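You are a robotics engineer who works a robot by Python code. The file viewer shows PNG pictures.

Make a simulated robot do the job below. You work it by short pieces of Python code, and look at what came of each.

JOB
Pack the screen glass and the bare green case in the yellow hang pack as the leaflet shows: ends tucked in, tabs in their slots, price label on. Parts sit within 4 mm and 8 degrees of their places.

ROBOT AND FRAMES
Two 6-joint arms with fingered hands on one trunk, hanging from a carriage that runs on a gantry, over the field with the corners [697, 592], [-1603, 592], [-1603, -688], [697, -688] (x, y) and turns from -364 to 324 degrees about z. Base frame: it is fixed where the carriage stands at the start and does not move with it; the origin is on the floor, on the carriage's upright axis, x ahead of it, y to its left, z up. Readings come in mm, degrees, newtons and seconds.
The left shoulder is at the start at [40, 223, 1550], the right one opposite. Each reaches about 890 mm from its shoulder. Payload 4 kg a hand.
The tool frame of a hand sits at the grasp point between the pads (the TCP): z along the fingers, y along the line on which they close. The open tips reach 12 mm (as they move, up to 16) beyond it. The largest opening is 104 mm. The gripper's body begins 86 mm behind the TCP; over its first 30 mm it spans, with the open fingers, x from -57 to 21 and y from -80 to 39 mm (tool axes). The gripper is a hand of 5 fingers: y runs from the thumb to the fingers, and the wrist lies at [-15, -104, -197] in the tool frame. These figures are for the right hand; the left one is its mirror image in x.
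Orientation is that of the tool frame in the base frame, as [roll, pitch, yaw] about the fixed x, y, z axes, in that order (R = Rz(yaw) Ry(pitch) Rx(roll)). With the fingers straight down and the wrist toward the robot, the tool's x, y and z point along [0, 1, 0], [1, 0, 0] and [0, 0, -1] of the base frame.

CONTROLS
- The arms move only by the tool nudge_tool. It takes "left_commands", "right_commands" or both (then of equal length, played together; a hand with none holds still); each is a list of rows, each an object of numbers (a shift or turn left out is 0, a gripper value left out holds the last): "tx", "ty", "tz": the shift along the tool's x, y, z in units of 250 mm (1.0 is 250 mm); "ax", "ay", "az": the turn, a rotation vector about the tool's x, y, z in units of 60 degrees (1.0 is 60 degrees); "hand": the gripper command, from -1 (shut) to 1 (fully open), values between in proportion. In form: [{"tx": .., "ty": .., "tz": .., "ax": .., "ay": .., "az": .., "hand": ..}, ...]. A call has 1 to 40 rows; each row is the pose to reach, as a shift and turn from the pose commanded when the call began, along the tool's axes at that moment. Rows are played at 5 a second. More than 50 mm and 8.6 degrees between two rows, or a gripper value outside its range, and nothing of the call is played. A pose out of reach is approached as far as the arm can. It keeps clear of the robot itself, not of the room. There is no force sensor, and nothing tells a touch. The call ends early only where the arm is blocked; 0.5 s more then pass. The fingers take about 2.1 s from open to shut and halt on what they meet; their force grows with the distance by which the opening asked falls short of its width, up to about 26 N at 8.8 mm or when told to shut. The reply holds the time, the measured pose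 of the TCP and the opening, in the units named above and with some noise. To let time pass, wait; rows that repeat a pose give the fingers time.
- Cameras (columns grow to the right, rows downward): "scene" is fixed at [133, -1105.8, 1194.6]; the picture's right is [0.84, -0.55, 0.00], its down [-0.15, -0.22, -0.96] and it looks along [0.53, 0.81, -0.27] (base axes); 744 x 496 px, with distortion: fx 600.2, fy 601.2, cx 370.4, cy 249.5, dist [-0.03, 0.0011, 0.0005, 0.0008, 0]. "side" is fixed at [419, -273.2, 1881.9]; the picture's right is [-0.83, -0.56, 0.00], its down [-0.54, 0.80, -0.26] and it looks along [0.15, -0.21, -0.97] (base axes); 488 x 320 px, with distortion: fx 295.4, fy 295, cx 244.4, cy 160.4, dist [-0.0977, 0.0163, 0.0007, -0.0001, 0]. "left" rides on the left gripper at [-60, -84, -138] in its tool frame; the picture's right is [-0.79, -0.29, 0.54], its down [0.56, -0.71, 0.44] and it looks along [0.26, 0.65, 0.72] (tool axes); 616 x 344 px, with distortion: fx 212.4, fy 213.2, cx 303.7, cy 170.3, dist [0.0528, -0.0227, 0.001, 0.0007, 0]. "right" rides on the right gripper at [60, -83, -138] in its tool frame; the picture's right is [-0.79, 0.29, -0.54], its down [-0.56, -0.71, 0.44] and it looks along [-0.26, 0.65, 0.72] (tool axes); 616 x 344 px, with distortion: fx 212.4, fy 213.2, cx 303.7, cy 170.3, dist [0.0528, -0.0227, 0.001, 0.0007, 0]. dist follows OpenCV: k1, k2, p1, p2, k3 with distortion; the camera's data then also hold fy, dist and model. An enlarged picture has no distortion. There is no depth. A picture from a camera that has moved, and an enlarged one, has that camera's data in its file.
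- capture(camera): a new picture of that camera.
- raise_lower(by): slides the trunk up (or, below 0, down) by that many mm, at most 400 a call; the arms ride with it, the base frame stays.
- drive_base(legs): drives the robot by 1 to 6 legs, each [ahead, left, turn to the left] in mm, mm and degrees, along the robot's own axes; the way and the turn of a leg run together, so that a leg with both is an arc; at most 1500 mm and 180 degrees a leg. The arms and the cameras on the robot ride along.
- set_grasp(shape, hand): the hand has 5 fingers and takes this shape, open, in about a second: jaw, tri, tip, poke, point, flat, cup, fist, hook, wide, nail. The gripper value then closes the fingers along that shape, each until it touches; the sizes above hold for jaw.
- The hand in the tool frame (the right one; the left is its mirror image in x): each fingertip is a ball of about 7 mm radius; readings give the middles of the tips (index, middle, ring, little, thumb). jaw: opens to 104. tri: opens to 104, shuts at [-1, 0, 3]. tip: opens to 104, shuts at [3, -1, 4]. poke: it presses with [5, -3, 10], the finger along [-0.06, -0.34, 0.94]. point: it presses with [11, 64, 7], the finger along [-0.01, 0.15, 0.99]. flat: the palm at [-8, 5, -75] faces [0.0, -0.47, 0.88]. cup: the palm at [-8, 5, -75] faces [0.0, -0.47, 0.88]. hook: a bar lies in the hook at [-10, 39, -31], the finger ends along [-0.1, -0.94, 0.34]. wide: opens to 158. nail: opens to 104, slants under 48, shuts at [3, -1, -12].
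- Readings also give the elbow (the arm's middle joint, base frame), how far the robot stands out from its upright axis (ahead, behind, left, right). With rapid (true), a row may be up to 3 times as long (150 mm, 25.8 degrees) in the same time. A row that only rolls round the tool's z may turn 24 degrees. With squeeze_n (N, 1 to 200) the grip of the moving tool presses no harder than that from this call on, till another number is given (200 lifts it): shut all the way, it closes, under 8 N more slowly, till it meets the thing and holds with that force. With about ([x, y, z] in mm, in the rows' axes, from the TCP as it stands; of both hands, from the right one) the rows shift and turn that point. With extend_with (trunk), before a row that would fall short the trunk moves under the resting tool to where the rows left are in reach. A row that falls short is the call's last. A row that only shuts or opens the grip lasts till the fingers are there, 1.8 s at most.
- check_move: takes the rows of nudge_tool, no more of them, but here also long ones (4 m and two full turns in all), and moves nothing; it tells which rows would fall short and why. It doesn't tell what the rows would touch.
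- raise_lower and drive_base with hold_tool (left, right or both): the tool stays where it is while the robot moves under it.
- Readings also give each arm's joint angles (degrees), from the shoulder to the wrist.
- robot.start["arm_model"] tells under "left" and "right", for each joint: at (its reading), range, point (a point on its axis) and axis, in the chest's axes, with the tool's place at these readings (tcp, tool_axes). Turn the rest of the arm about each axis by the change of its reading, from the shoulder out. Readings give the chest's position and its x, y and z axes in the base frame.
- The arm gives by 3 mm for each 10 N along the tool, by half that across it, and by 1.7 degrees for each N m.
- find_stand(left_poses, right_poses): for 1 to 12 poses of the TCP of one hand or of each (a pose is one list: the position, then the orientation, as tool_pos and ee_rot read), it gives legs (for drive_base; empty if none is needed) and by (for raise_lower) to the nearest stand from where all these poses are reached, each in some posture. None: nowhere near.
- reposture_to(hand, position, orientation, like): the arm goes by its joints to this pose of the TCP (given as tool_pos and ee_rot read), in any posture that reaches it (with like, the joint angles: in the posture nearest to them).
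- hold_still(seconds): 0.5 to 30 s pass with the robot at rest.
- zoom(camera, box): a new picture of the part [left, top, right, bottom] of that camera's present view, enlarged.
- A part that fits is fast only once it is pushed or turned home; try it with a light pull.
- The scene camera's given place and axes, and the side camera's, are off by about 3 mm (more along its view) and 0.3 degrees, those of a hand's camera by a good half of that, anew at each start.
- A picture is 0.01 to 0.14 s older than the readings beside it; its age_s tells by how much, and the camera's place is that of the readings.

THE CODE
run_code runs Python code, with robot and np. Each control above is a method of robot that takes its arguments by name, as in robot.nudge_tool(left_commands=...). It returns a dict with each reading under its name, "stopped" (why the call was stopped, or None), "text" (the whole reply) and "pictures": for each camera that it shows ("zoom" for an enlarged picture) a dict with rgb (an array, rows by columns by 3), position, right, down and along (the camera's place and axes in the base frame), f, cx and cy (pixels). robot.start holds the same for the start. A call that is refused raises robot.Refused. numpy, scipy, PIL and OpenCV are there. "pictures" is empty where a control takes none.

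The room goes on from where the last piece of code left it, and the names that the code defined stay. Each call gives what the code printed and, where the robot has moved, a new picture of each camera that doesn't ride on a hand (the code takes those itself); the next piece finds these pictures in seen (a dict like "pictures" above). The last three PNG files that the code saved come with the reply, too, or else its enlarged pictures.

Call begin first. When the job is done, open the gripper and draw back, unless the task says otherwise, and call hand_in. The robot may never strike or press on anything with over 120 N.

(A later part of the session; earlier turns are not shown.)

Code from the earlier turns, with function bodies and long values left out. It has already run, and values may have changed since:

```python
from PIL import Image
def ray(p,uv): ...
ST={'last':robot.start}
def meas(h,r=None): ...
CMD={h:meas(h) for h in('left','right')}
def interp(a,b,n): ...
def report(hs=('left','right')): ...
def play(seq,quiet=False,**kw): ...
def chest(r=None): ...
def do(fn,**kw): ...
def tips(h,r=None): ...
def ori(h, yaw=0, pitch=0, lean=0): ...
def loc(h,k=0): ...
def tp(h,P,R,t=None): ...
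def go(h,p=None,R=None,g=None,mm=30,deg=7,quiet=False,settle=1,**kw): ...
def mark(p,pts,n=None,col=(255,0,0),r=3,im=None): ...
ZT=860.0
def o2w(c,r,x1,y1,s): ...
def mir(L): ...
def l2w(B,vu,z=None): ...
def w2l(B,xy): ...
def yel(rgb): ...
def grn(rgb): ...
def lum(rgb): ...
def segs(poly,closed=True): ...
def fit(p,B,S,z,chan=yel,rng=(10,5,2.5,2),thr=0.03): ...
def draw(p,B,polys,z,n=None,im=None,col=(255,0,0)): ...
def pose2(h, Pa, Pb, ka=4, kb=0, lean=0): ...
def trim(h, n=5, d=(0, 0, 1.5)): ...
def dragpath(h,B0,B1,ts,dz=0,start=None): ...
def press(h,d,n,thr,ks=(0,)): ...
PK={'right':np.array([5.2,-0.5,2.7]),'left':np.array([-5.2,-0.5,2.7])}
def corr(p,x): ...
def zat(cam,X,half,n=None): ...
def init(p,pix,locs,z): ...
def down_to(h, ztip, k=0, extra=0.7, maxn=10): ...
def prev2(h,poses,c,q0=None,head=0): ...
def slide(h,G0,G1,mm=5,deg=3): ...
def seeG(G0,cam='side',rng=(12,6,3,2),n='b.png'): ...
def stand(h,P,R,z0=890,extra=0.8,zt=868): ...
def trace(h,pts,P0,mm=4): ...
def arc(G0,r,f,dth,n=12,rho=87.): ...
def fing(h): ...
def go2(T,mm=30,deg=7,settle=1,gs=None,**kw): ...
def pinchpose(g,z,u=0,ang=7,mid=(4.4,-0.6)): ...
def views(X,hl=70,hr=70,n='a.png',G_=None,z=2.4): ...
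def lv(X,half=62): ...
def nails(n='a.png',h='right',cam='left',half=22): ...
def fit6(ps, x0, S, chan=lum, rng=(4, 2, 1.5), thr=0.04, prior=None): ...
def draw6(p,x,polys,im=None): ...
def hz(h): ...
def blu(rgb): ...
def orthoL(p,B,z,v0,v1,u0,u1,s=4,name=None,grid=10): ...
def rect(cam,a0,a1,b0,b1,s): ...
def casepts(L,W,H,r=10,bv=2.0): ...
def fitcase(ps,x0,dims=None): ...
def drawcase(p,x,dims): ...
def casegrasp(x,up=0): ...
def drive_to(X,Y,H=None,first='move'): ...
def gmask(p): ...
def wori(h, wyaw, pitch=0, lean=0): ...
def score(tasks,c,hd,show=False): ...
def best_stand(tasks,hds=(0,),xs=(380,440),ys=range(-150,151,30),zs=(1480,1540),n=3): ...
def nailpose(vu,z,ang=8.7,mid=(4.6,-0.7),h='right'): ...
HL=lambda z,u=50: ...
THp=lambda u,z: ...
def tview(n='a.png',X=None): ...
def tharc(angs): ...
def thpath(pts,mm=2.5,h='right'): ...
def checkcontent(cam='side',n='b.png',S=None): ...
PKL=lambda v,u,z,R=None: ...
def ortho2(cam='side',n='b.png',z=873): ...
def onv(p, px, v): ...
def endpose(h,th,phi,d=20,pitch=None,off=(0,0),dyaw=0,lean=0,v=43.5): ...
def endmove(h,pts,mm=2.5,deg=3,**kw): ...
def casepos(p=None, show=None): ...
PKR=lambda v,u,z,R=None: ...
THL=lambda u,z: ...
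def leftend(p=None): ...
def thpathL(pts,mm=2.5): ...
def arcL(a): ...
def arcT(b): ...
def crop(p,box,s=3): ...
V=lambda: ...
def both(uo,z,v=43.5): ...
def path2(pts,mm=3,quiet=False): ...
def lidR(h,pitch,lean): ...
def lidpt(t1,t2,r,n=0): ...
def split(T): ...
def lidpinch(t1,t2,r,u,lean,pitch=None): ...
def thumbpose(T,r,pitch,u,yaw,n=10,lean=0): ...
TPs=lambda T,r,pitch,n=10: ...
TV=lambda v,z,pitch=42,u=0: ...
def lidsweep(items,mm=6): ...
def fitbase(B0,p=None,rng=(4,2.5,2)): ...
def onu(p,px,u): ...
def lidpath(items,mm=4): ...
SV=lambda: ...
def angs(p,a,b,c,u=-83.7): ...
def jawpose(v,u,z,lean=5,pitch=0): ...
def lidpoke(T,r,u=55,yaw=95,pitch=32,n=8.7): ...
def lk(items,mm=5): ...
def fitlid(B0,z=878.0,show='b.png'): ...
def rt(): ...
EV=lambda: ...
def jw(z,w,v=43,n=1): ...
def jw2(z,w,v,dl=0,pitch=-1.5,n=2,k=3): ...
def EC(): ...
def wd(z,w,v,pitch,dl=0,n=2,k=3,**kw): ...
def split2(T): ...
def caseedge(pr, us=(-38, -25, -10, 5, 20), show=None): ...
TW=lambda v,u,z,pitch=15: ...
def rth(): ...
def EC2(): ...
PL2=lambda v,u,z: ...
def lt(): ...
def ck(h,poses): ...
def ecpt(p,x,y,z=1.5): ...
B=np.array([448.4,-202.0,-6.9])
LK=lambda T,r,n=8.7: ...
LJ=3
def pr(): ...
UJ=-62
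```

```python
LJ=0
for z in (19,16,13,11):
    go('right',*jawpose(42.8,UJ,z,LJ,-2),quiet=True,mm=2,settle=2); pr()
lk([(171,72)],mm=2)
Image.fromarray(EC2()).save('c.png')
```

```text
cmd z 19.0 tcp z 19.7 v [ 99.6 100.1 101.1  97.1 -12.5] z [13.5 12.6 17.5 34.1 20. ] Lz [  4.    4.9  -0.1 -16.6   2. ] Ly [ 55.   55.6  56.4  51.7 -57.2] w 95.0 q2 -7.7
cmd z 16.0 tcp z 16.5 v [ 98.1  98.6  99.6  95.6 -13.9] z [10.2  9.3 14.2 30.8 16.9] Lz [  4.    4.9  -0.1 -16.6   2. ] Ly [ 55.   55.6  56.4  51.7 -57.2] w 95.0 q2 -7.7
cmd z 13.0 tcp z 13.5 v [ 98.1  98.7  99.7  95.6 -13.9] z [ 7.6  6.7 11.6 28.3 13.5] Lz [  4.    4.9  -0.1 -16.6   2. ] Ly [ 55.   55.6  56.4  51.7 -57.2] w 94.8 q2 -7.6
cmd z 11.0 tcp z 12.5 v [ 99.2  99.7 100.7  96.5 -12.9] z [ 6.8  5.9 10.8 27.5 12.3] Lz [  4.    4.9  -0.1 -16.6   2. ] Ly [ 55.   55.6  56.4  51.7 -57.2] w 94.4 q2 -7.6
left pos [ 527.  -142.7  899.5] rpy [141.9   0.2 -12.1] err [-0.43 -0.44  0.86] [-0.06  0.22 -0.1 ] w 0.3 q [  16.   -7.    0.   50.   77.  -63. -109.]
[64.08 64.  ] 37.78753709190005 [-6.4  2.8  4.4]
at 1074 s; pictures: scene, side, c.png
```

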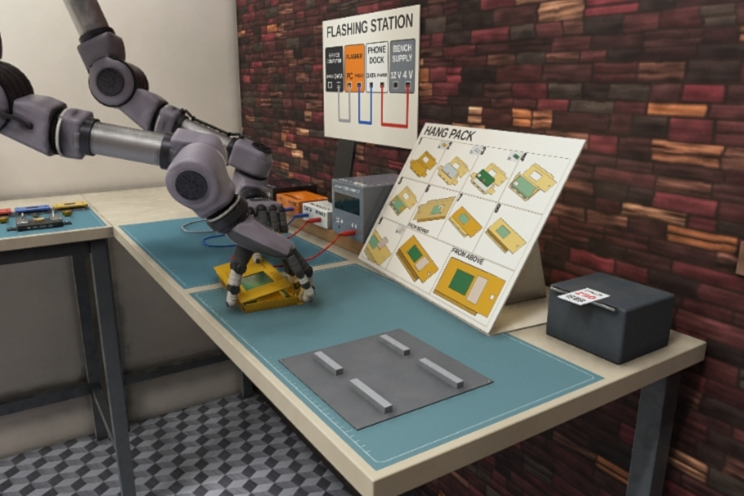

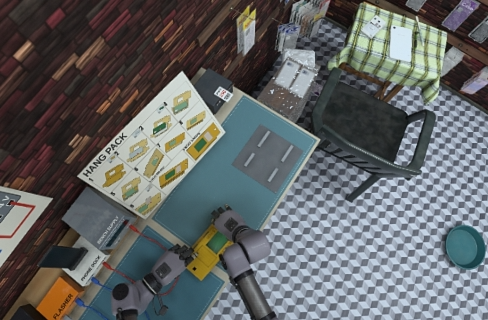

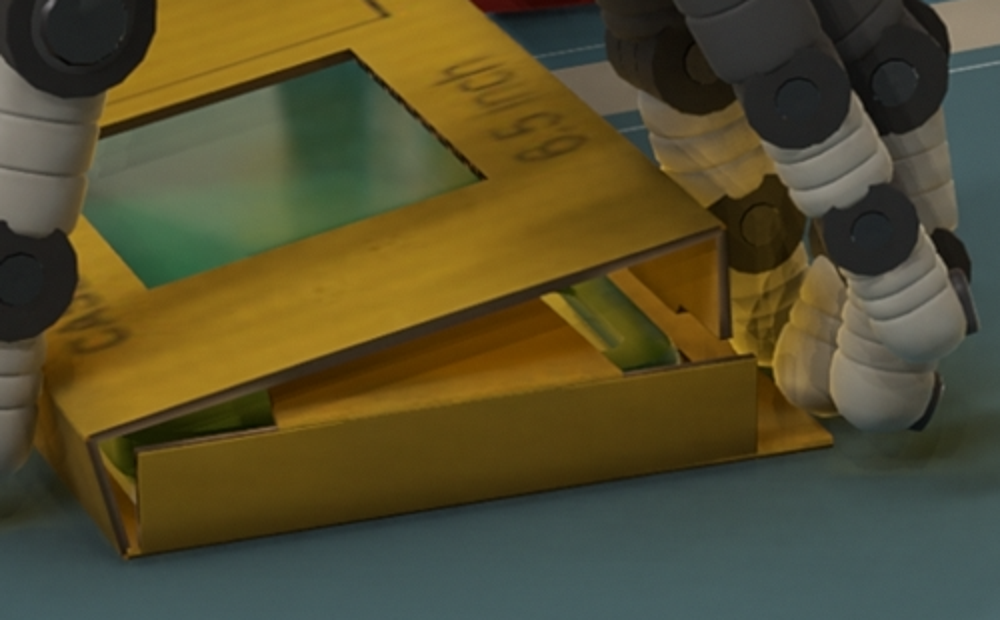

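```python
for z in (9,7):
    go('right',*jawpose(42.8,UJ,z,LJ,-2.5),quiet=True,mm=2,settle=2); pr()
for i in range(3):
    do('hold_still',seconds=0.5); pr()
lt()
Image.fromarray(EC2()).save('c.png')
```

```text
cmd z 9.0 tcp z 12.2 v [101.   99.6 101.4  97.3 -12.4] z [ 6.6  6.7 10.8 27.6 11.9] Lz [  3.8   3.9  -0.1 -16.6   2. ] Ly [ 56.4  54.9  56.4  51.7 -57.2] w 94.1 q2 -7.7
cmd z 7.0 tcp z 12.2 v [101.1  99.6 101.3  97.1 -12.4] z [ 6.9  7.  11.1 27.9 11.6] Lz [  3.8   3.9  -0.1 -16.6   2. ] Ly [ 56.4  54.9  56.4  51.7 -57.2] w 94.9 q2 -7.7
cmd z 7.0 tcp z 13.3 v [100.1  98.6 100.3  96.  -13.4] z [ 8.2  8.3 12.4 29.2 12.5] Lz [  3.8   3.9  -0.1 -16.6   2. ] Ly [ 56.4  54.9  56.4  51.7 -57.2] w 94.6 q2 -7.7
cmd z 7.0 tcp z 13.3 v [ 99.9  98.4 100.1  95.8 -13.6] z [ 8.2  8.3 12.4 29.2 12.5] Lz [  3.8   3.9  -0.1 -16.6   2. ] Ly [ 56.4  54.9  56.4  51.7 -57.2] w 94.6 q2 -7.7
cmd z 7.0 tcp z 13.3 v [ 99.8  98.3 100.   95.7 -13.7] z [ 8.2  8.3 12.4 29.2 12.5] Lz [  3.8   3.9  -0.1 -16.6   2. ] Ly [ 56.4  54.9  56.4  51.7 -57.2] w 94.7 q2 -7.6
left [64.74 66.81] 36.9 [-5.7  0.1  3.1] [-0.73 -0.44  0.66]
at 1077 s; pictures: scene, side, c.png
```

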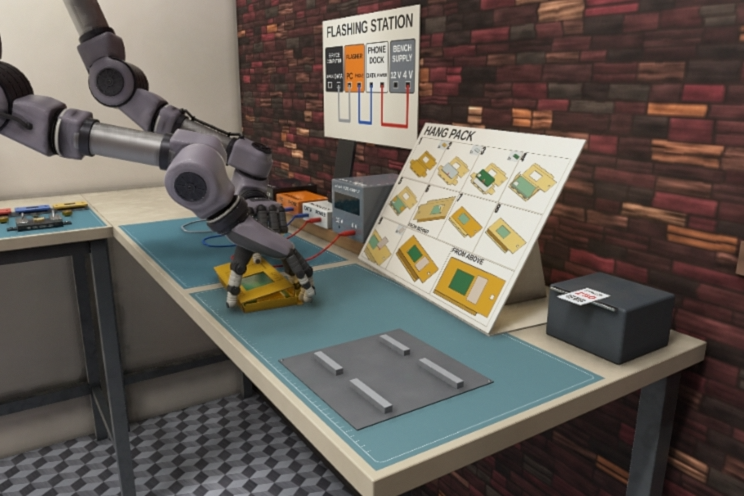

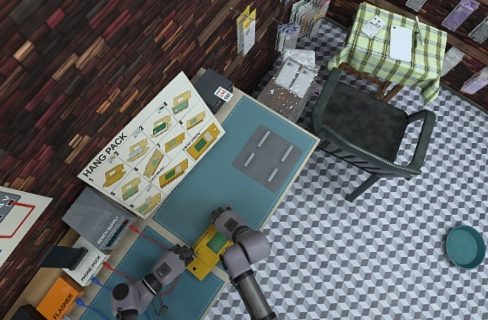

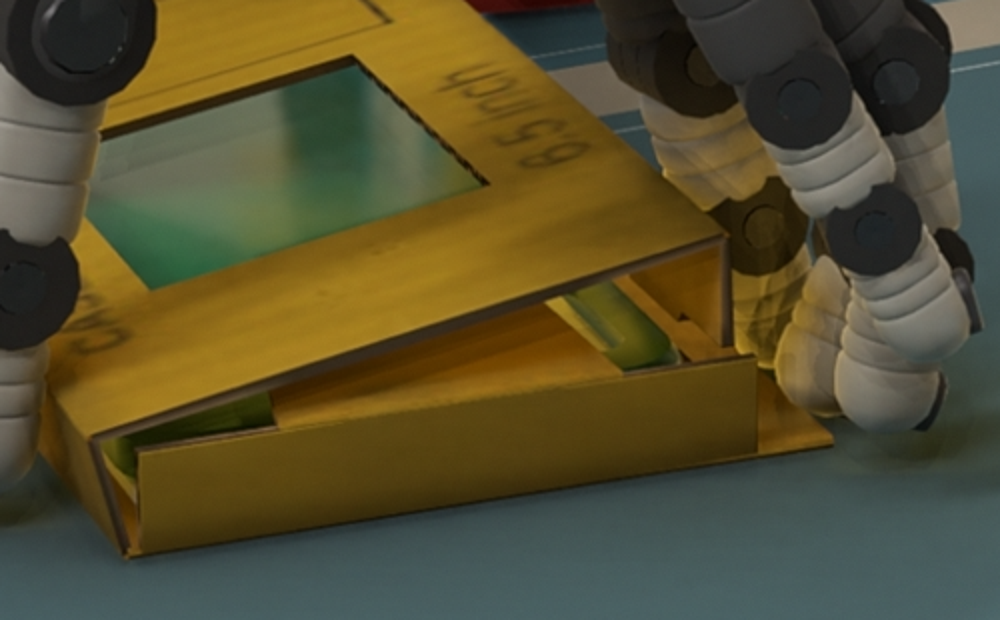

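```python
def sq(w,v,z=8.8,pitch=-4.3,k=4,n=3,**kw):
    b=jawpose(v,UJ,z,LJ,pitch); s=interp(CMD['right'],b,k); w0=ST.get('w',98)
    ws=[w]*k
    rows=[(a,c,x/79-1) for (a,c),x in zip(s,ws)]; rows+=[rows[-1]]*n
    play({'right':rows},quiet=True,**kw); ST['w']=w; pr()
go('right',*jawpose(42.8,UJ,8.8,LJ,-4.3),quiet=True,deg=1); pr()
sq(94,44.8,k=1)
Image.fromarray(EC2()).save('a.png')
sq(90,46.3,k=1)
Image.fromarray(EC2()).save('c.png')
```

```text
cmd z 8.8 tcp z 14.0 v [ 98.4  98.6  98.8  95.  -14.9] z [ 7.3  8.  11.3 28.1 14.9] Lz [  3.8   3.2  -0.1 -16.6   2. ] Ly [ 56.4  56.5  56.4  51.7 -57.2] w 94.5 q2 -7.8
cmd z 8.8 tcp z 15.3 v [99.8 99.2 99.8 98.5 -8.4] z [ 7.7  8.2 12.4 29.  15.6] Lz [  4.7   4.4   0.2 -16.1   2.5] Ly [ 54.3  53.6  53.9  51.6 -54.2] w 95.2 q2 -7.9
cmd z 8.8 tcp z 14.4 v [100.2 100.6 102.1  99.1  -3.3] z [ 8.3  7.8 12.1 27.4 14.5] Lz [  3.4   4.   -0.3 -15.3   2.7] Ly [ 50.8  51.1  52.3  48.3 -53. ] w 87.8 q2 -8.0
at 1081 s; pictures: scene, side, a.png, c.png
```

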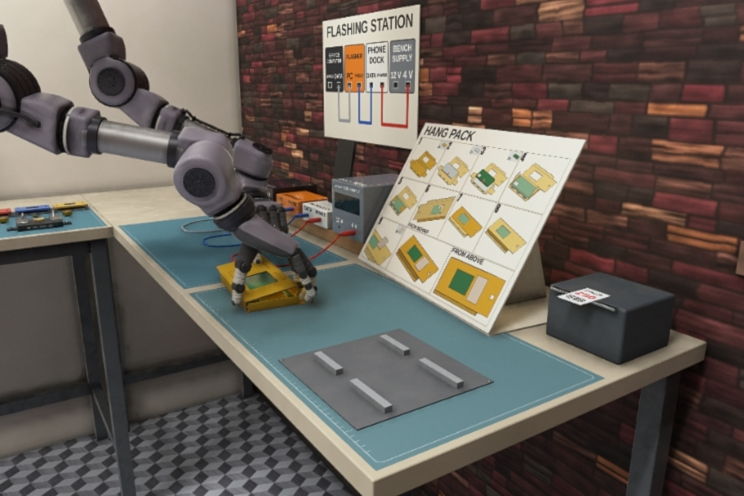

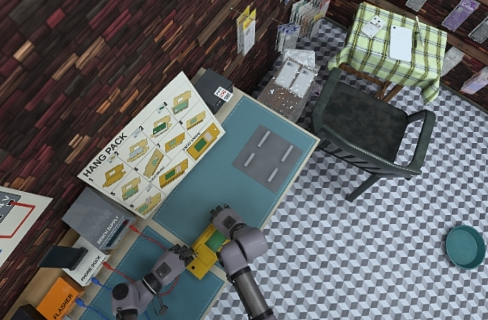

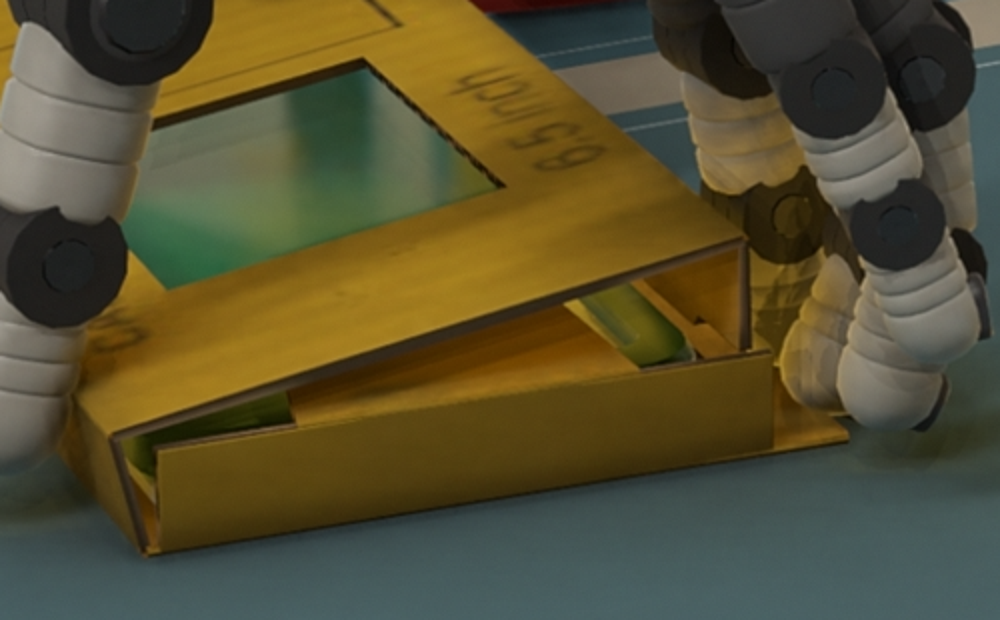

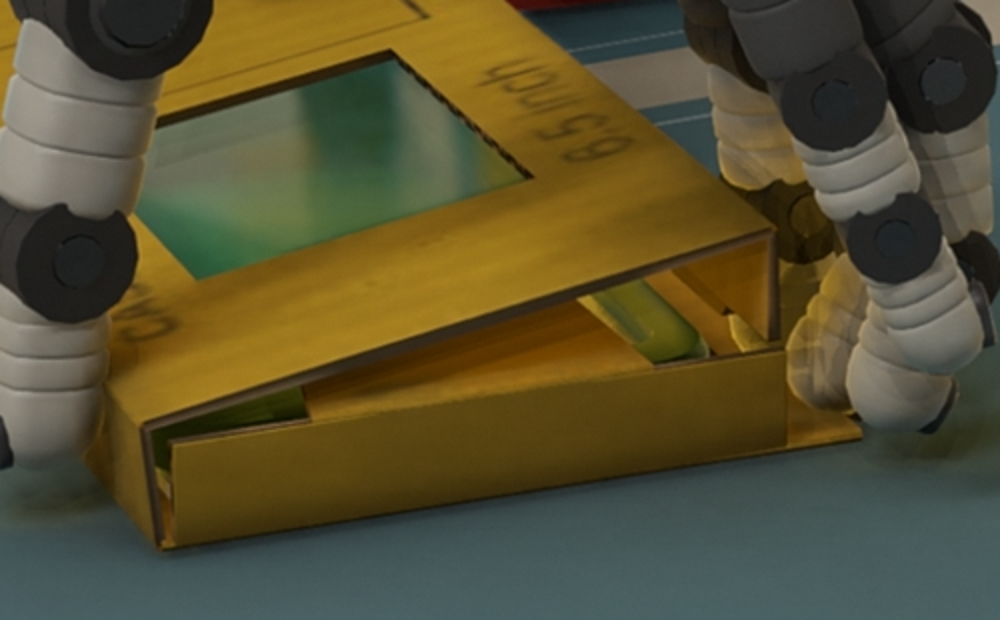

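```python
def LP(v,u,z,yaw=102,pitch=38): return tp('left',l2w(B,(v,u),ZT+z),ori('left',yaw,pitch),PK['left'])
c=chest()[0]
for yaw in (102,112,122):
    for pitch in (30,38,45):
        print(yaw,pitch,end=' '); score([('left',*LP(7,66,36,yaw,pitch)),('left',*LP(7,66,16,yaw,pitch)),('left',*LP(75,66,22,yaw,pitch))],c,-30.3,True)
print(PK['left'])
```

```text
102 30 [ 151.  119. 1518.] -30.3 -3.8 [('left', [3, -15, 71, 57, -63, -97]), ('left', [5, -14, 64, 60, -60, -101]), ('left', [17, -9, 50, 66, -60, -103])]
102 38 [ 151.  119. 1518.] -30.3 0.1 [('left', [5, -11, 64, 71, -63, -106]), ('left', [8, -10, 56, 75, -62, -112]), ('left', [23, -6, 36, 82, -62, -118])]
102 45 [ 151.  119. 1518.] -30.3 -30.4 [('left', [8, -8, 55, 84, -66, -116]), ('left', [13, -7, 42, 89, -65, -124]), ('left', [28, -4, 22, 94, -65, -130])]
112 30 [ 151.  119. 1518.] -30.3 -2.4 [('left', [9, -13, 63, 57, -70, -101]), ('left', [12, -12, 55, 60, -68, -105]), ('left', [29, -8, 31, 68, -65, -113])]
112 38 [ 151.  119. 1518.] -30.3 -31.8 [('left', [12, -10, 55, 71, -71, -109]), ('left', [17, -9, 43, 74, -69, -116]), ('left', [32, -6, 21, 80, -67, -124])]
112 45 [ 151.  119. 1518.] -30.3 -45.6 [('left', [18, -7, 41, 83, -73, -120]), ('left', [26, -7, 22, 87, -72, -131]), ('left', [31, -5, 22, 86, -70, -127])]
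122 30 [ 151.  119. 1518.] -30.3 -34.2 [('left', [17, -13, 53, 57, -77, -106]), ('left', [21, -12, 41, 60, -73, -112]), ('left', [36, -8, 20, 65, -69, -119])]
122 38 [ 151.  119. 1518.] -30.3 -48.4 [('left', [22, -9, 39, 70, -77, -116]), ('left', [30, -9, 21, 73, -73, -126]), ('left', [34, -7, 21, 73, -72, -123])]
122 45 [ 151.  119. 1518.] -30.3 -62.0 [('left', [30, -7, 21, 80, -78, -128]), ('left', [29, -7, 21, 79, -76, -129]), ('left', [33, -5, 21, 79, -75, -125])]
[-5.2 -0.5  2.7]
at 1081 s; pictures: none, as the robot has not moved
```

```python
go('left',*LP(62,67,48,103,40),quiet=True,mm=4); lt(); pr()
Image.fromarray(EC2()).save('a.png')
go('left',*LP(8,64,36,104,42),quiet=True,mm=15); lt()
for z in (28,25):
    go('left',*LP(8,64,z,104,42),quiet=True,mm=3); lt()
pr(); report(['left'])
Image.fromarray(EC2()).save('c.png')
Image.fromarray(zat('scene',l2w(B,(30,20),885),90)['rgb']).save('b.png')
```

```text
left [61.26 66.46] 48.3 [-4.7  0.   2.9] [-1.17  0.19  0.11]
cmd z 8.8 tcp z 13.9 v [ 99.2  99.9 101.   97.8  -4.4] z [ 8.   6.6 11.8 27.  13.8] Lz [  3.4   4.8  -0.3 -15.3   2.7] Ly [ 50.8  51.5  52.3  48.3 -53. ] w 89.2 q2 -7.9
left [ 7.42 62.59] 35.9 [-4.7  0.   2.9] [-1.12 -0.71 -0.24]
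left [ 9.58 62.96] 28.1 [-4.7  0.   2.9] [ 1.08 -0.61 -0.04]
left [ 7.89 62.3 ] 26.0 [-5.5 -0.8  3.1] [-0.02 -1.71  1.56]
cmd z 8.8 tcp z 14.2 v [100.6  99.8  95.6  95.8  -3.3] z [ 6.7  8.9 12.  25.6 13.9] Lz [  4.8   2.7  -0.2 -13.8   3.1] Ly [ 51.4  50.4  46.   45.4 -52.8] w 91.4 q2 -7.9
left pos [ 469.4 -141.   888.9] rpy [138.1  -0.2 -14. ] err [-0.02 -1.71  1.56] [ 0.05 -0.22  0.  ] w 0.3 q [  10.   -9.    0.   52.   80.  -65. -116.]
at 1087 s; pictures: scene, side, a.png, c.png, b.png
```

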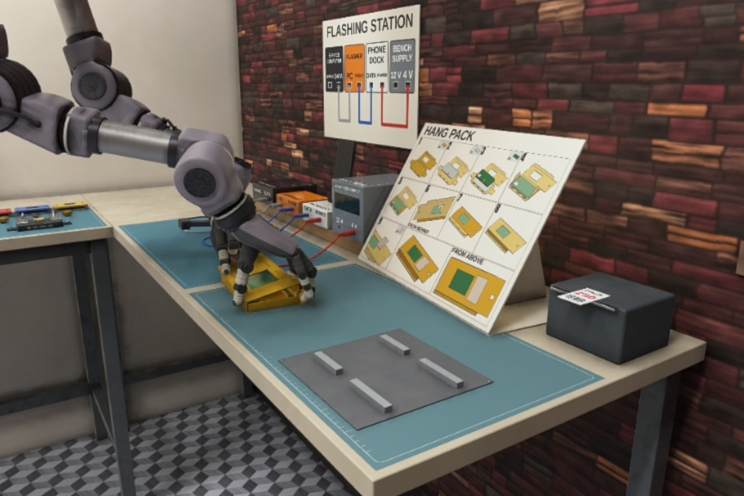

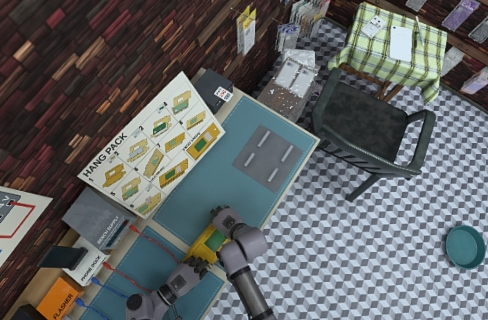

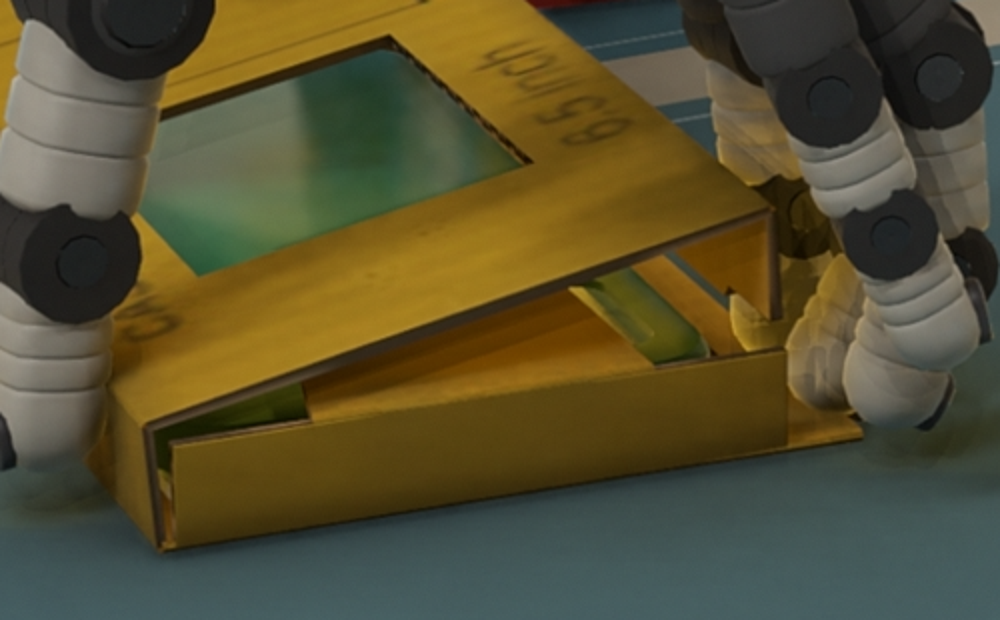

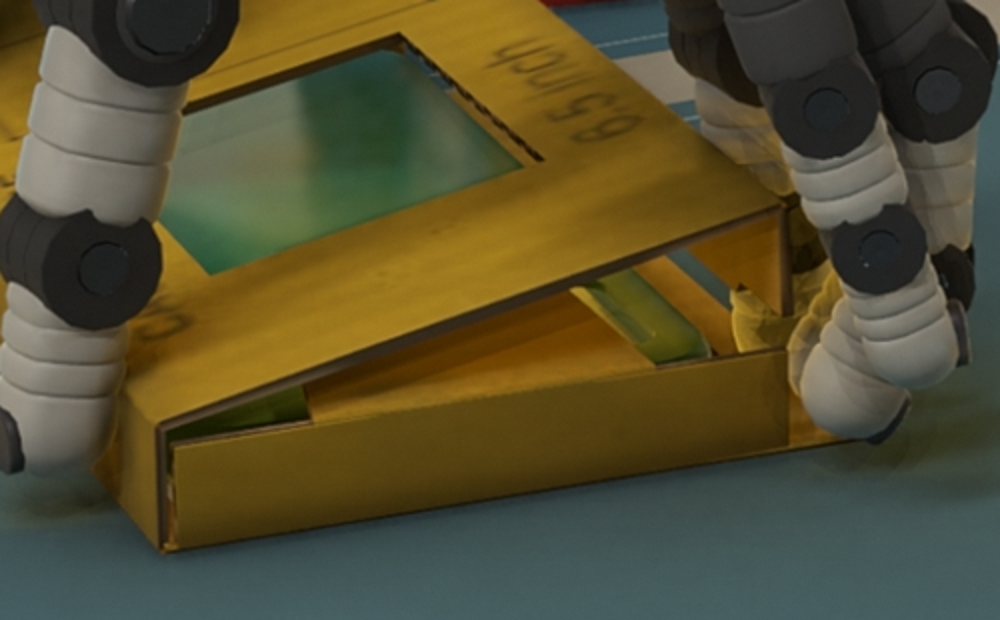

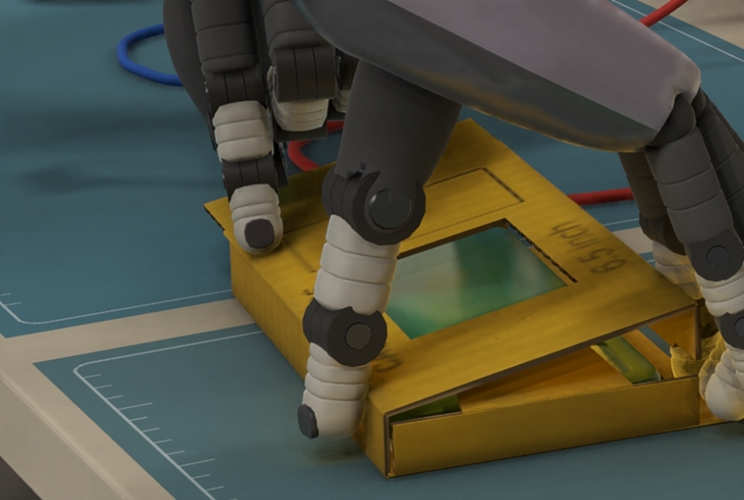

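```python
p=EV()
def ecu(p,x,y,u=-83.7):
    o,d=ray(p,(120+x/2,100+y/2)); a=np.radians(B[2]); eu=np.array([-np.sin(a),np.cos(a),0]); o0=np.r_[B[:2],0]
    t=(u-(o-o0)@eu)/(d@eu); X=o+t*d; return np.r_[w2l(B,X)[0],X[2]-ZT]
for n,xy in [('base near',(163,550)),('spine top',(160,425)),('lid front',(783,206)),('fw bottom',(787,314)),('ew far top',(788,349)),('ew far bot',(789,447)),('ew near top',(176,446))]:
    print(n,ecu(p,*xy).round(1))
print('rest (earlier picture)')
for n,xy in [('base near',(122,557)),('spine top',(78,445)),('lid front',(665,110)),('fw bottom',(692,212)),('ew far top',(752,359)),('ew far bot',(754,453)),('base far',(830,444))]:
    print(n,ecu(p,*xy).round(1))
im=p['rgb'][180:340,460:620]; Image.fromarray(im).resize((960,960),Image.BICUBIC).save('a.png')
```

```text
base near [4.8 1.2]
spine top [ 5.3 18.1]
lid front [89.3 35.2]
fw bottom [89.4 20.2]
ew far top [89.4 15.3]
ew far bot [89.1  1.5]
ew near top [ 7.2 14.9]
rest (earlier picture)
base near [-0.5  1.1]
spine top [-5.3 17.1]
lid front [73.6 50.6]
fw bottom [76.8 36.2]
ew far top [84.3 14.6]
ew far bot [84.2  1.5]
base far [94.8  1. ]
at 1087 s; pictures: a.png
```

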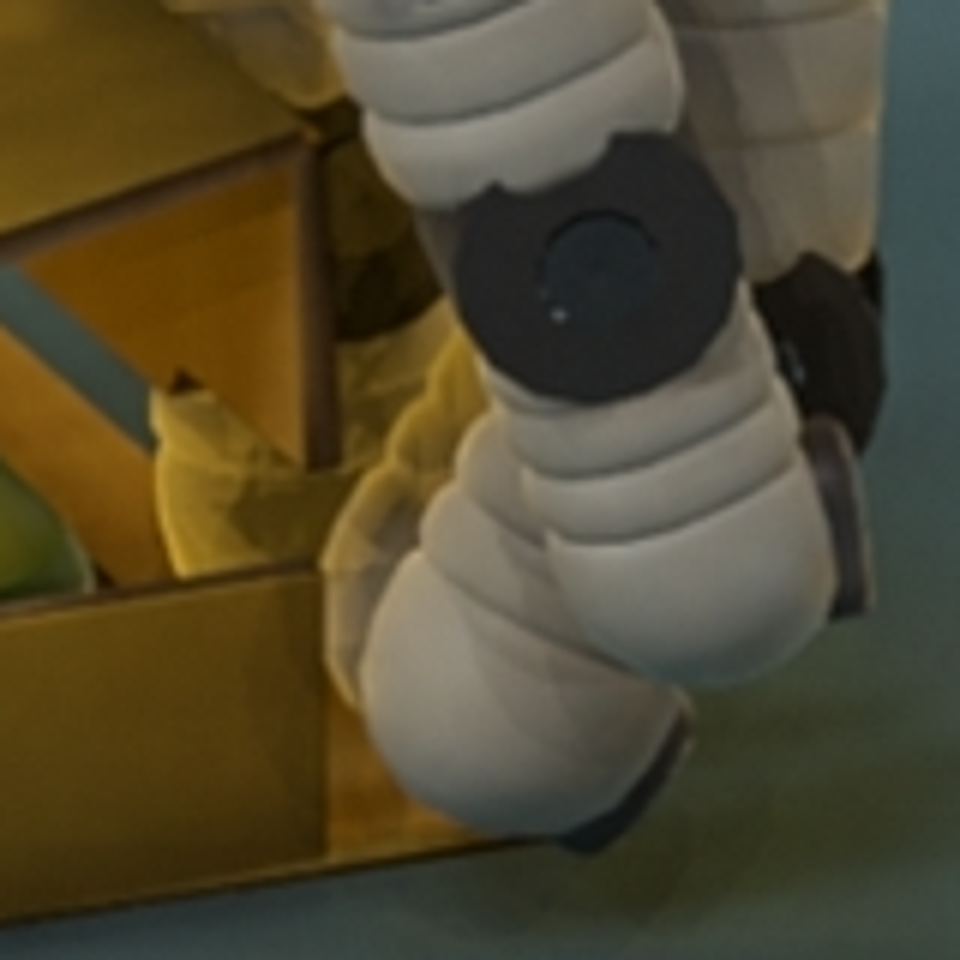

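```python
go('left',*LP(9,64,36,104,42),quiet=True,mm=4); lt(); pr()
go('left',*LP(66,62,48,102,38),quiet=True,mm=15); lt()
Image.fromarray(EC2()).save('a.png')
go('left',*LP(68,62,38,102,38),quiet=True,mm=3); lt()
go('left',*LP(68.5,62,34.5,102,38),quiet=True,mm=1.5); lt(); pr()
Image.fromarray(EC2()).save('b.png')
def ZC():
    p=EV(); return np.array(Image.fromarray(p['rgb'][180:340,440:600]).resize((800,800),Image.BICUBIC))
Image.fromarray(ZC()).save('c.png')
```

```text
left [ 9.08 63.13] 35.8 [-4.4 -0.6  2.8] [-0.82 -0.69 -0.04]
cmd z 8.8 tcp z 14.2 v [101.1  99.7  95.5  95.7  -5.1] z [ 6.9  8.9 12.  25.6 14.9] Lz [  4.6   2.7  -0.2 -13.8   2.2] Ly [ 52.   50.4  46.   45.4 -54.5] w 93.1 q2 -7.9
left [66.12 62.3 ] 47.8 [-4.4 -0.6  2.8] [-0.62  0.42 -0.04]
left [67.8 61.8] 37.0 [-4.4 -0.6  2.8] [-1.01 -0.04 -0.84]
left [69.27 62.99] 34.8 [-4.4 -0.6  2.8] [0.1  1.02 0.46]
cmd z 8.8 tcp z 14.1 v [99.4 99.7 94.5 94.6 -3.7] z [ 6.9  8.7 11.3 25.8 13.6] Lz [  4.5   2.7   0.4 -14.    3.4] Ly [ 50.3  50.4  45.   44.2 -53.1] w 90.3 q2 -7.9
at 1093 s; pictures: scene, side, a.png, b.png, c.png
```

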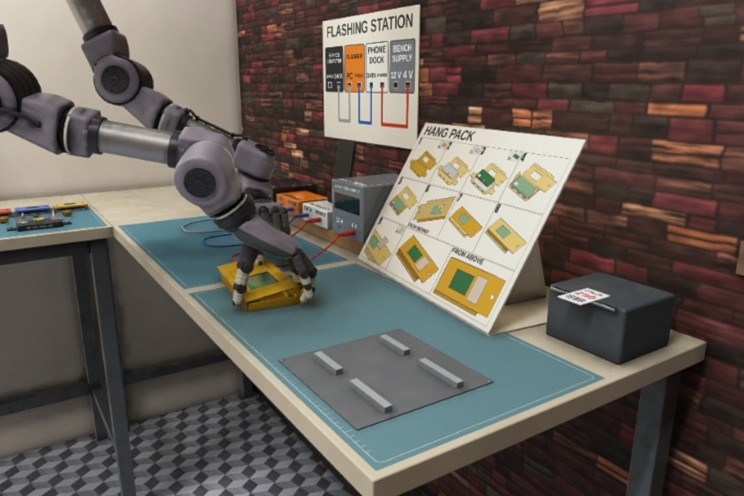

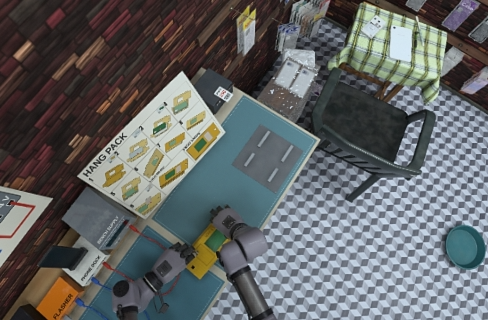

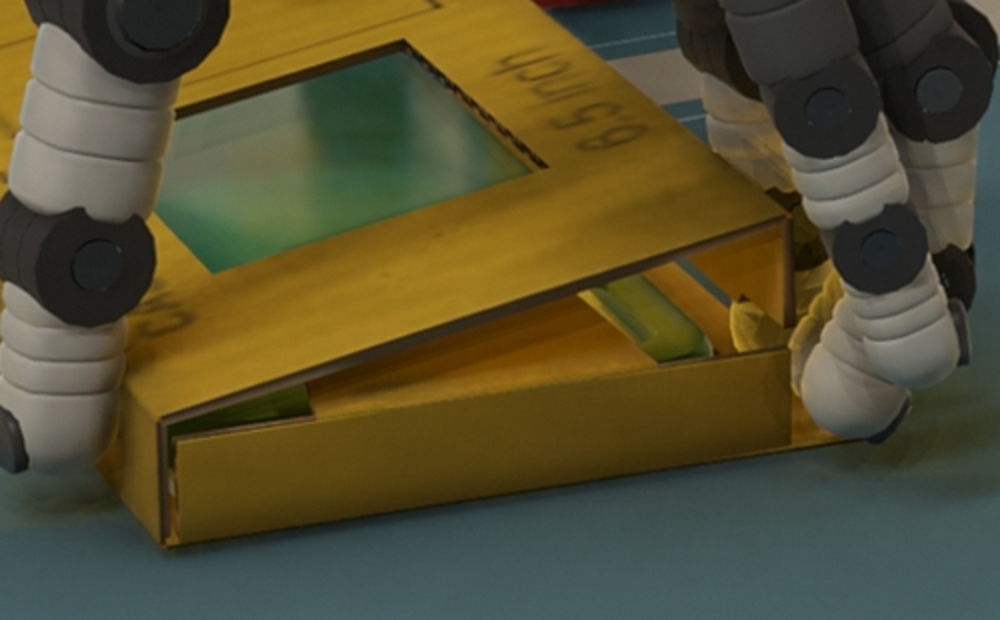

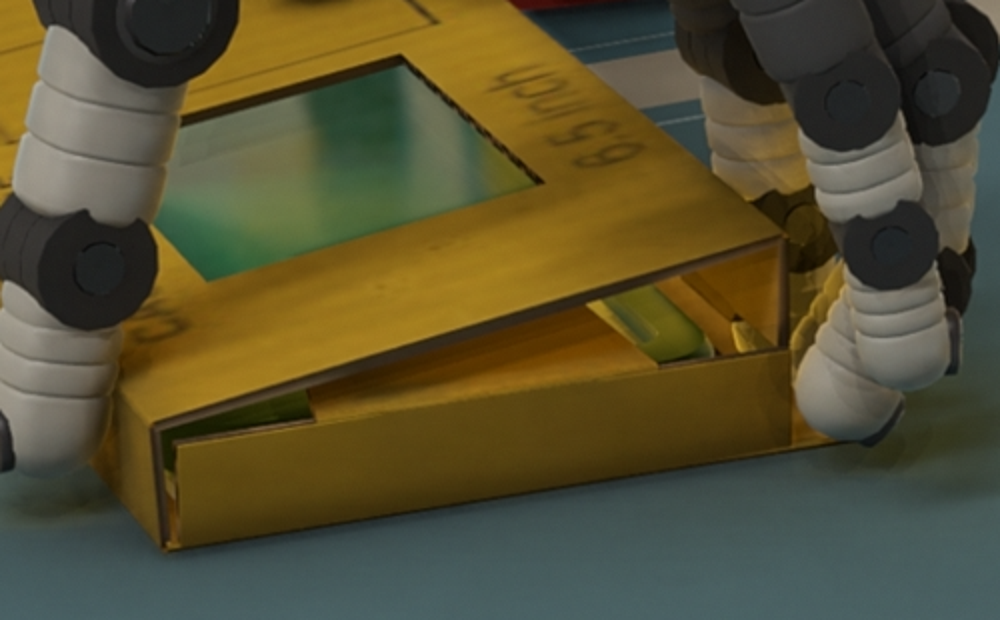

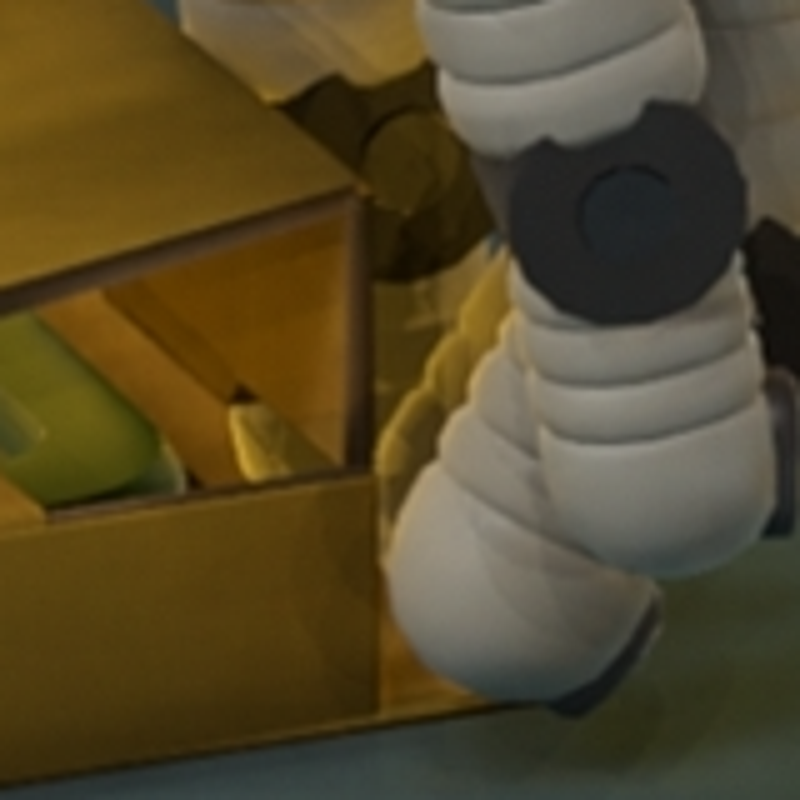

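```python
go('left',*LP(69.5,62,36,102,38),quiet=True,mm=1.5)
sq(86.5,47.6,k=1)
Image.fromarray(EC2()).save('b.png')
Image.fromarray(ZC()).save('c.png'); lt()
```

```text
cmd z 8.8 tcp z 14.3 v [100.1 100.2  95.7  95.8  -0.6] z [ 6.4  8.5 11.6 26.1 13.5] Lz [  5.2   3.2   0.4 -14.    3.6] Ly [ 49.8  49.7  45.   44.2 -51.2] w 89.5 q2 -8.0
left [67.42 61.99] 34.3 [-5.6 -1.1  3.3] [-1.7   0.04 -0.84]
at 1095 s; pictures: scene, side, b.png, c.png
```

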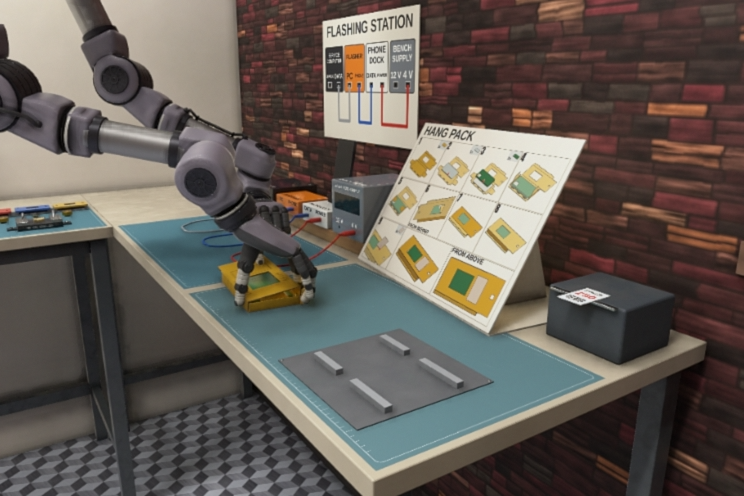

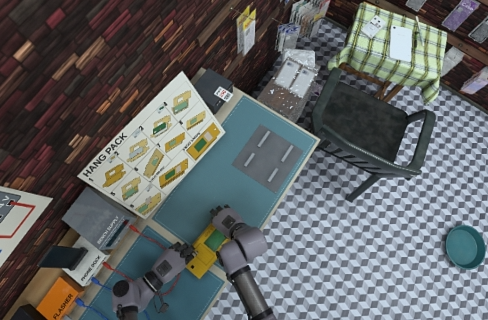

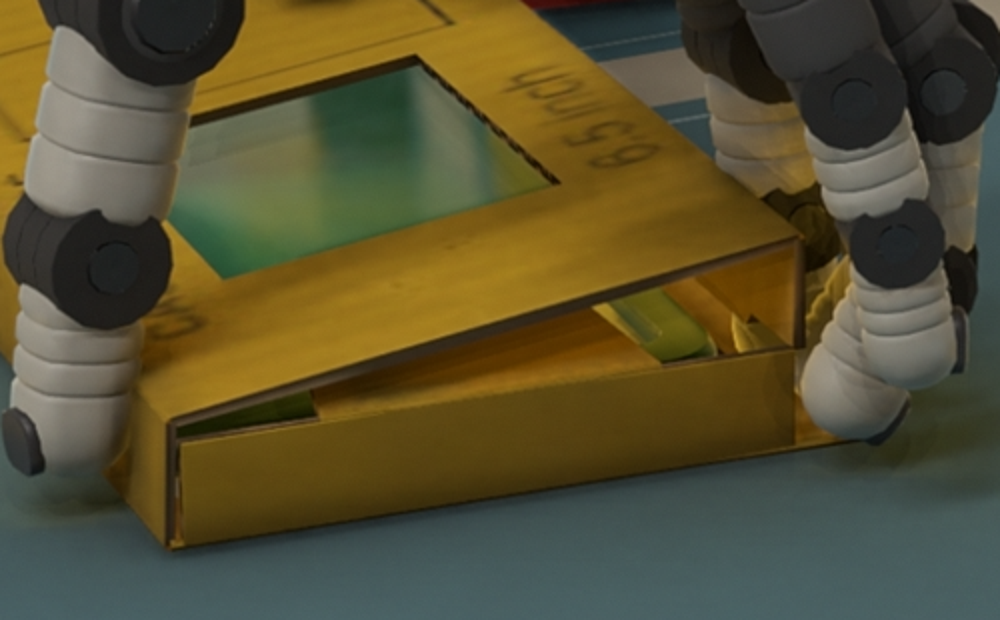

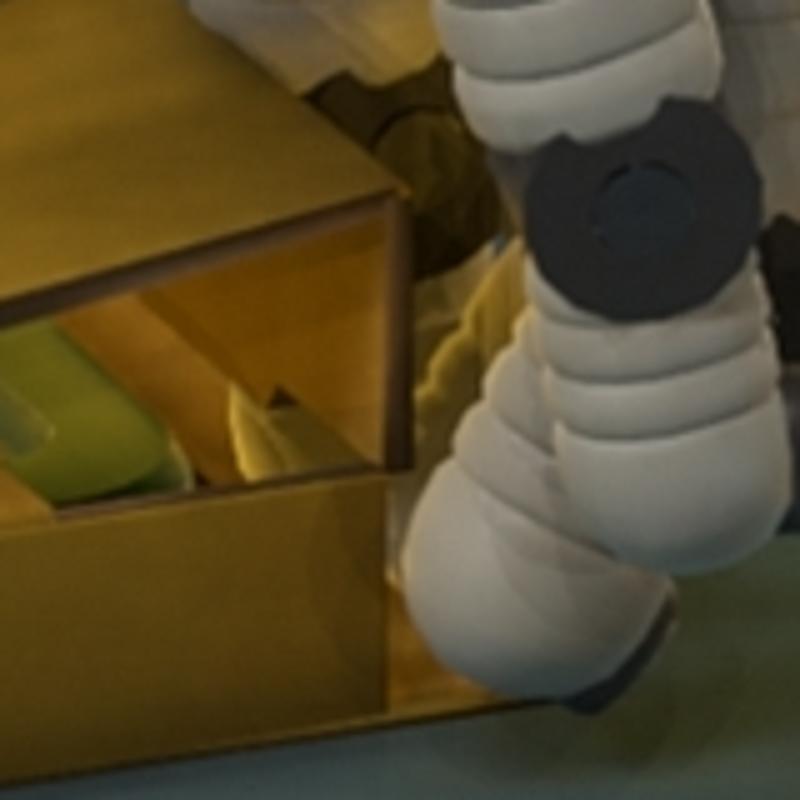

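```python
go('left',*LP(70.5,62,32.5,102,38),quiet=True,mm=1.5); lt()
Image.fromarray(ZC()).save('a.png')
go('left',*LP(71,62,29,102,38),quiet=True,mm=1.5); lt(); pr()
Image.fromarray(EC2()).save('b.png')
Image.fromarray(ZC()).save('c.png')
```

```text
left [70.26 60.77] 32.7 [-5.4  1.   2.3] [ 0.01 -0.34 -1.04]
left [71.56 61.53] 28.5 [-4.2  0.   2. ] [-0.48 -0.38 -1.34]
cmd z 8.8 tcp z 14.2 v [ 99.7 100.4  95.9  96.   -0.8] z [ 7.2  8.4 11.5 26.  13.1] Lz [  4.4   3.2   0.4 -14.    3.8] Ly [ 49.1  49.7  45.   44.2 -51.6] w 88.0 q2 -8.0
at 1098 s; pictures: scene, side, a.png, b.png, c.png
```

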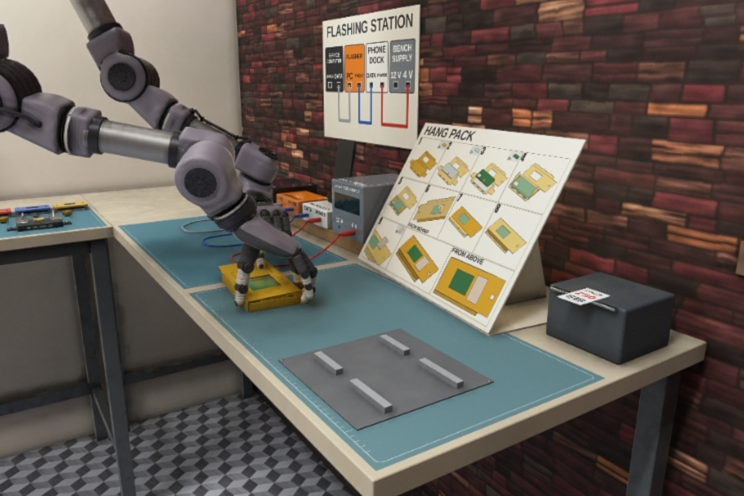

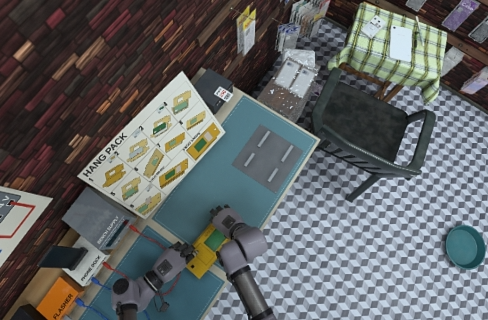

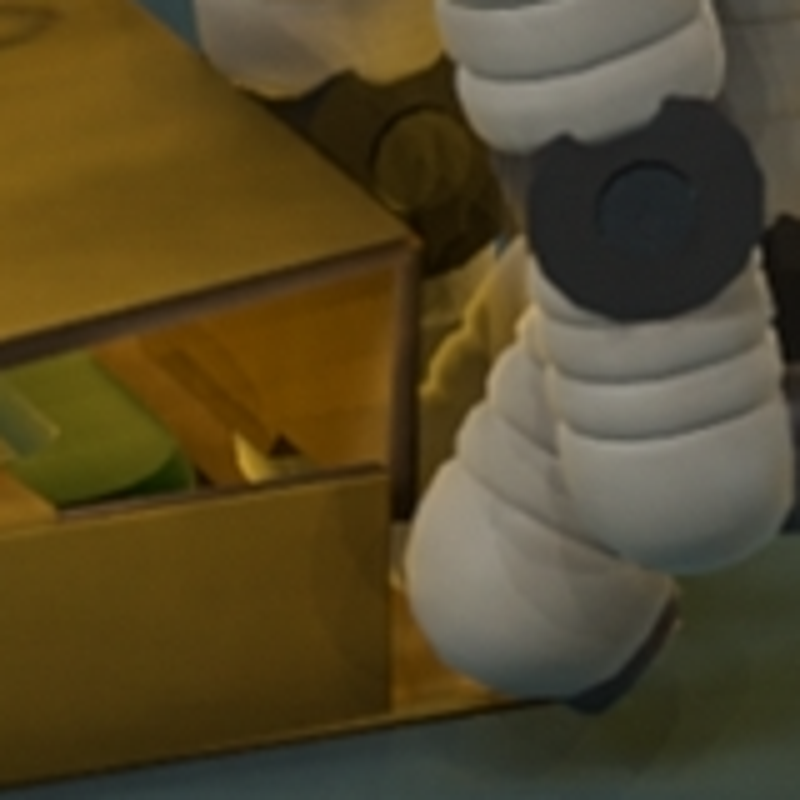

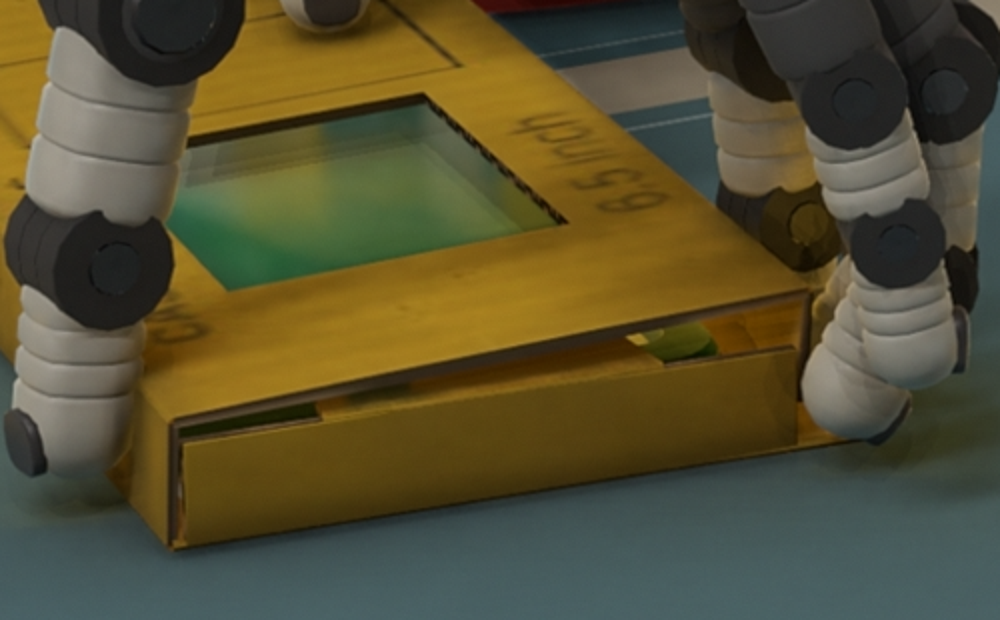

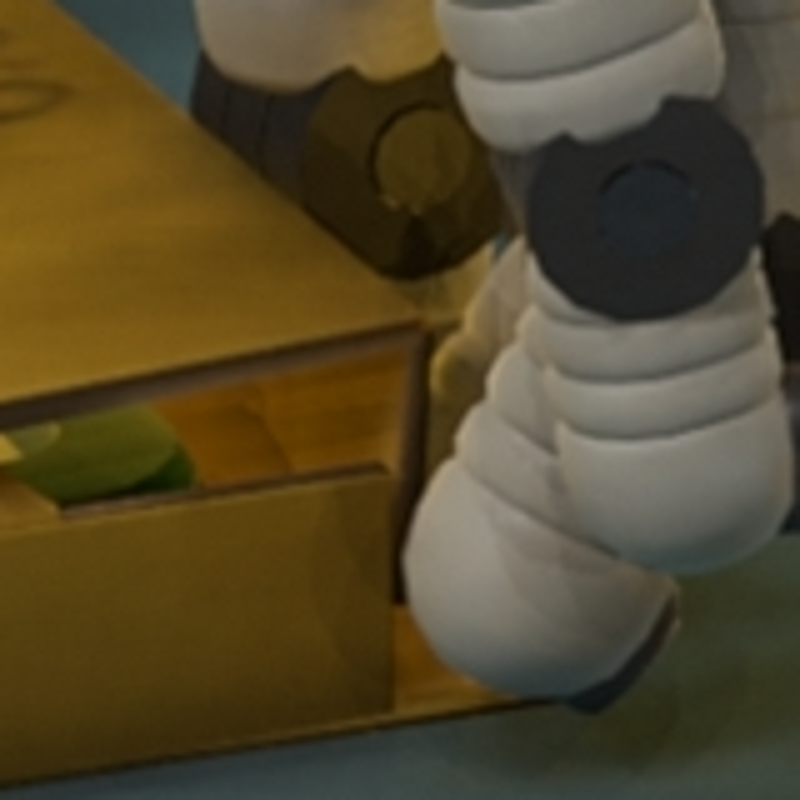

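```python
go('left',*LP(71.3,62,26.5,102,38),quiet=True,mm=1.3); lt()
Image.fromarray(ZC()).save('a.png')
go('left',*LP(71.5,62,24,102,38),quiet=True,mm=1.3); lt(); pr()
Image.fromarray(EC2()).save('b.png')
Image.fromarray(ZC()).save('c.png')
```

```text
left [72.78 63.09] 28.1 [-4.2  0.   2. ] [0.62 1.06 0.76]
left [72.07 62.29] 26.3 [-4.2  0.   2. ] [-0.38  0.38  1.46]
cmd z 8.8 tcp z 14.0 v [ 99.7 100.4  95.9  96.   -0.8] z [ 7.9  8.2 11.2 25.7 13.7] Lz [  3.5   3.2   0.4 -14.    3. ] Ly [ 49.1  49.7  45.   44.2 -51.6] w 86.7 q2 -7.9
at 1100 s; pictures: scene, side, a.png, b.png, c.png
```

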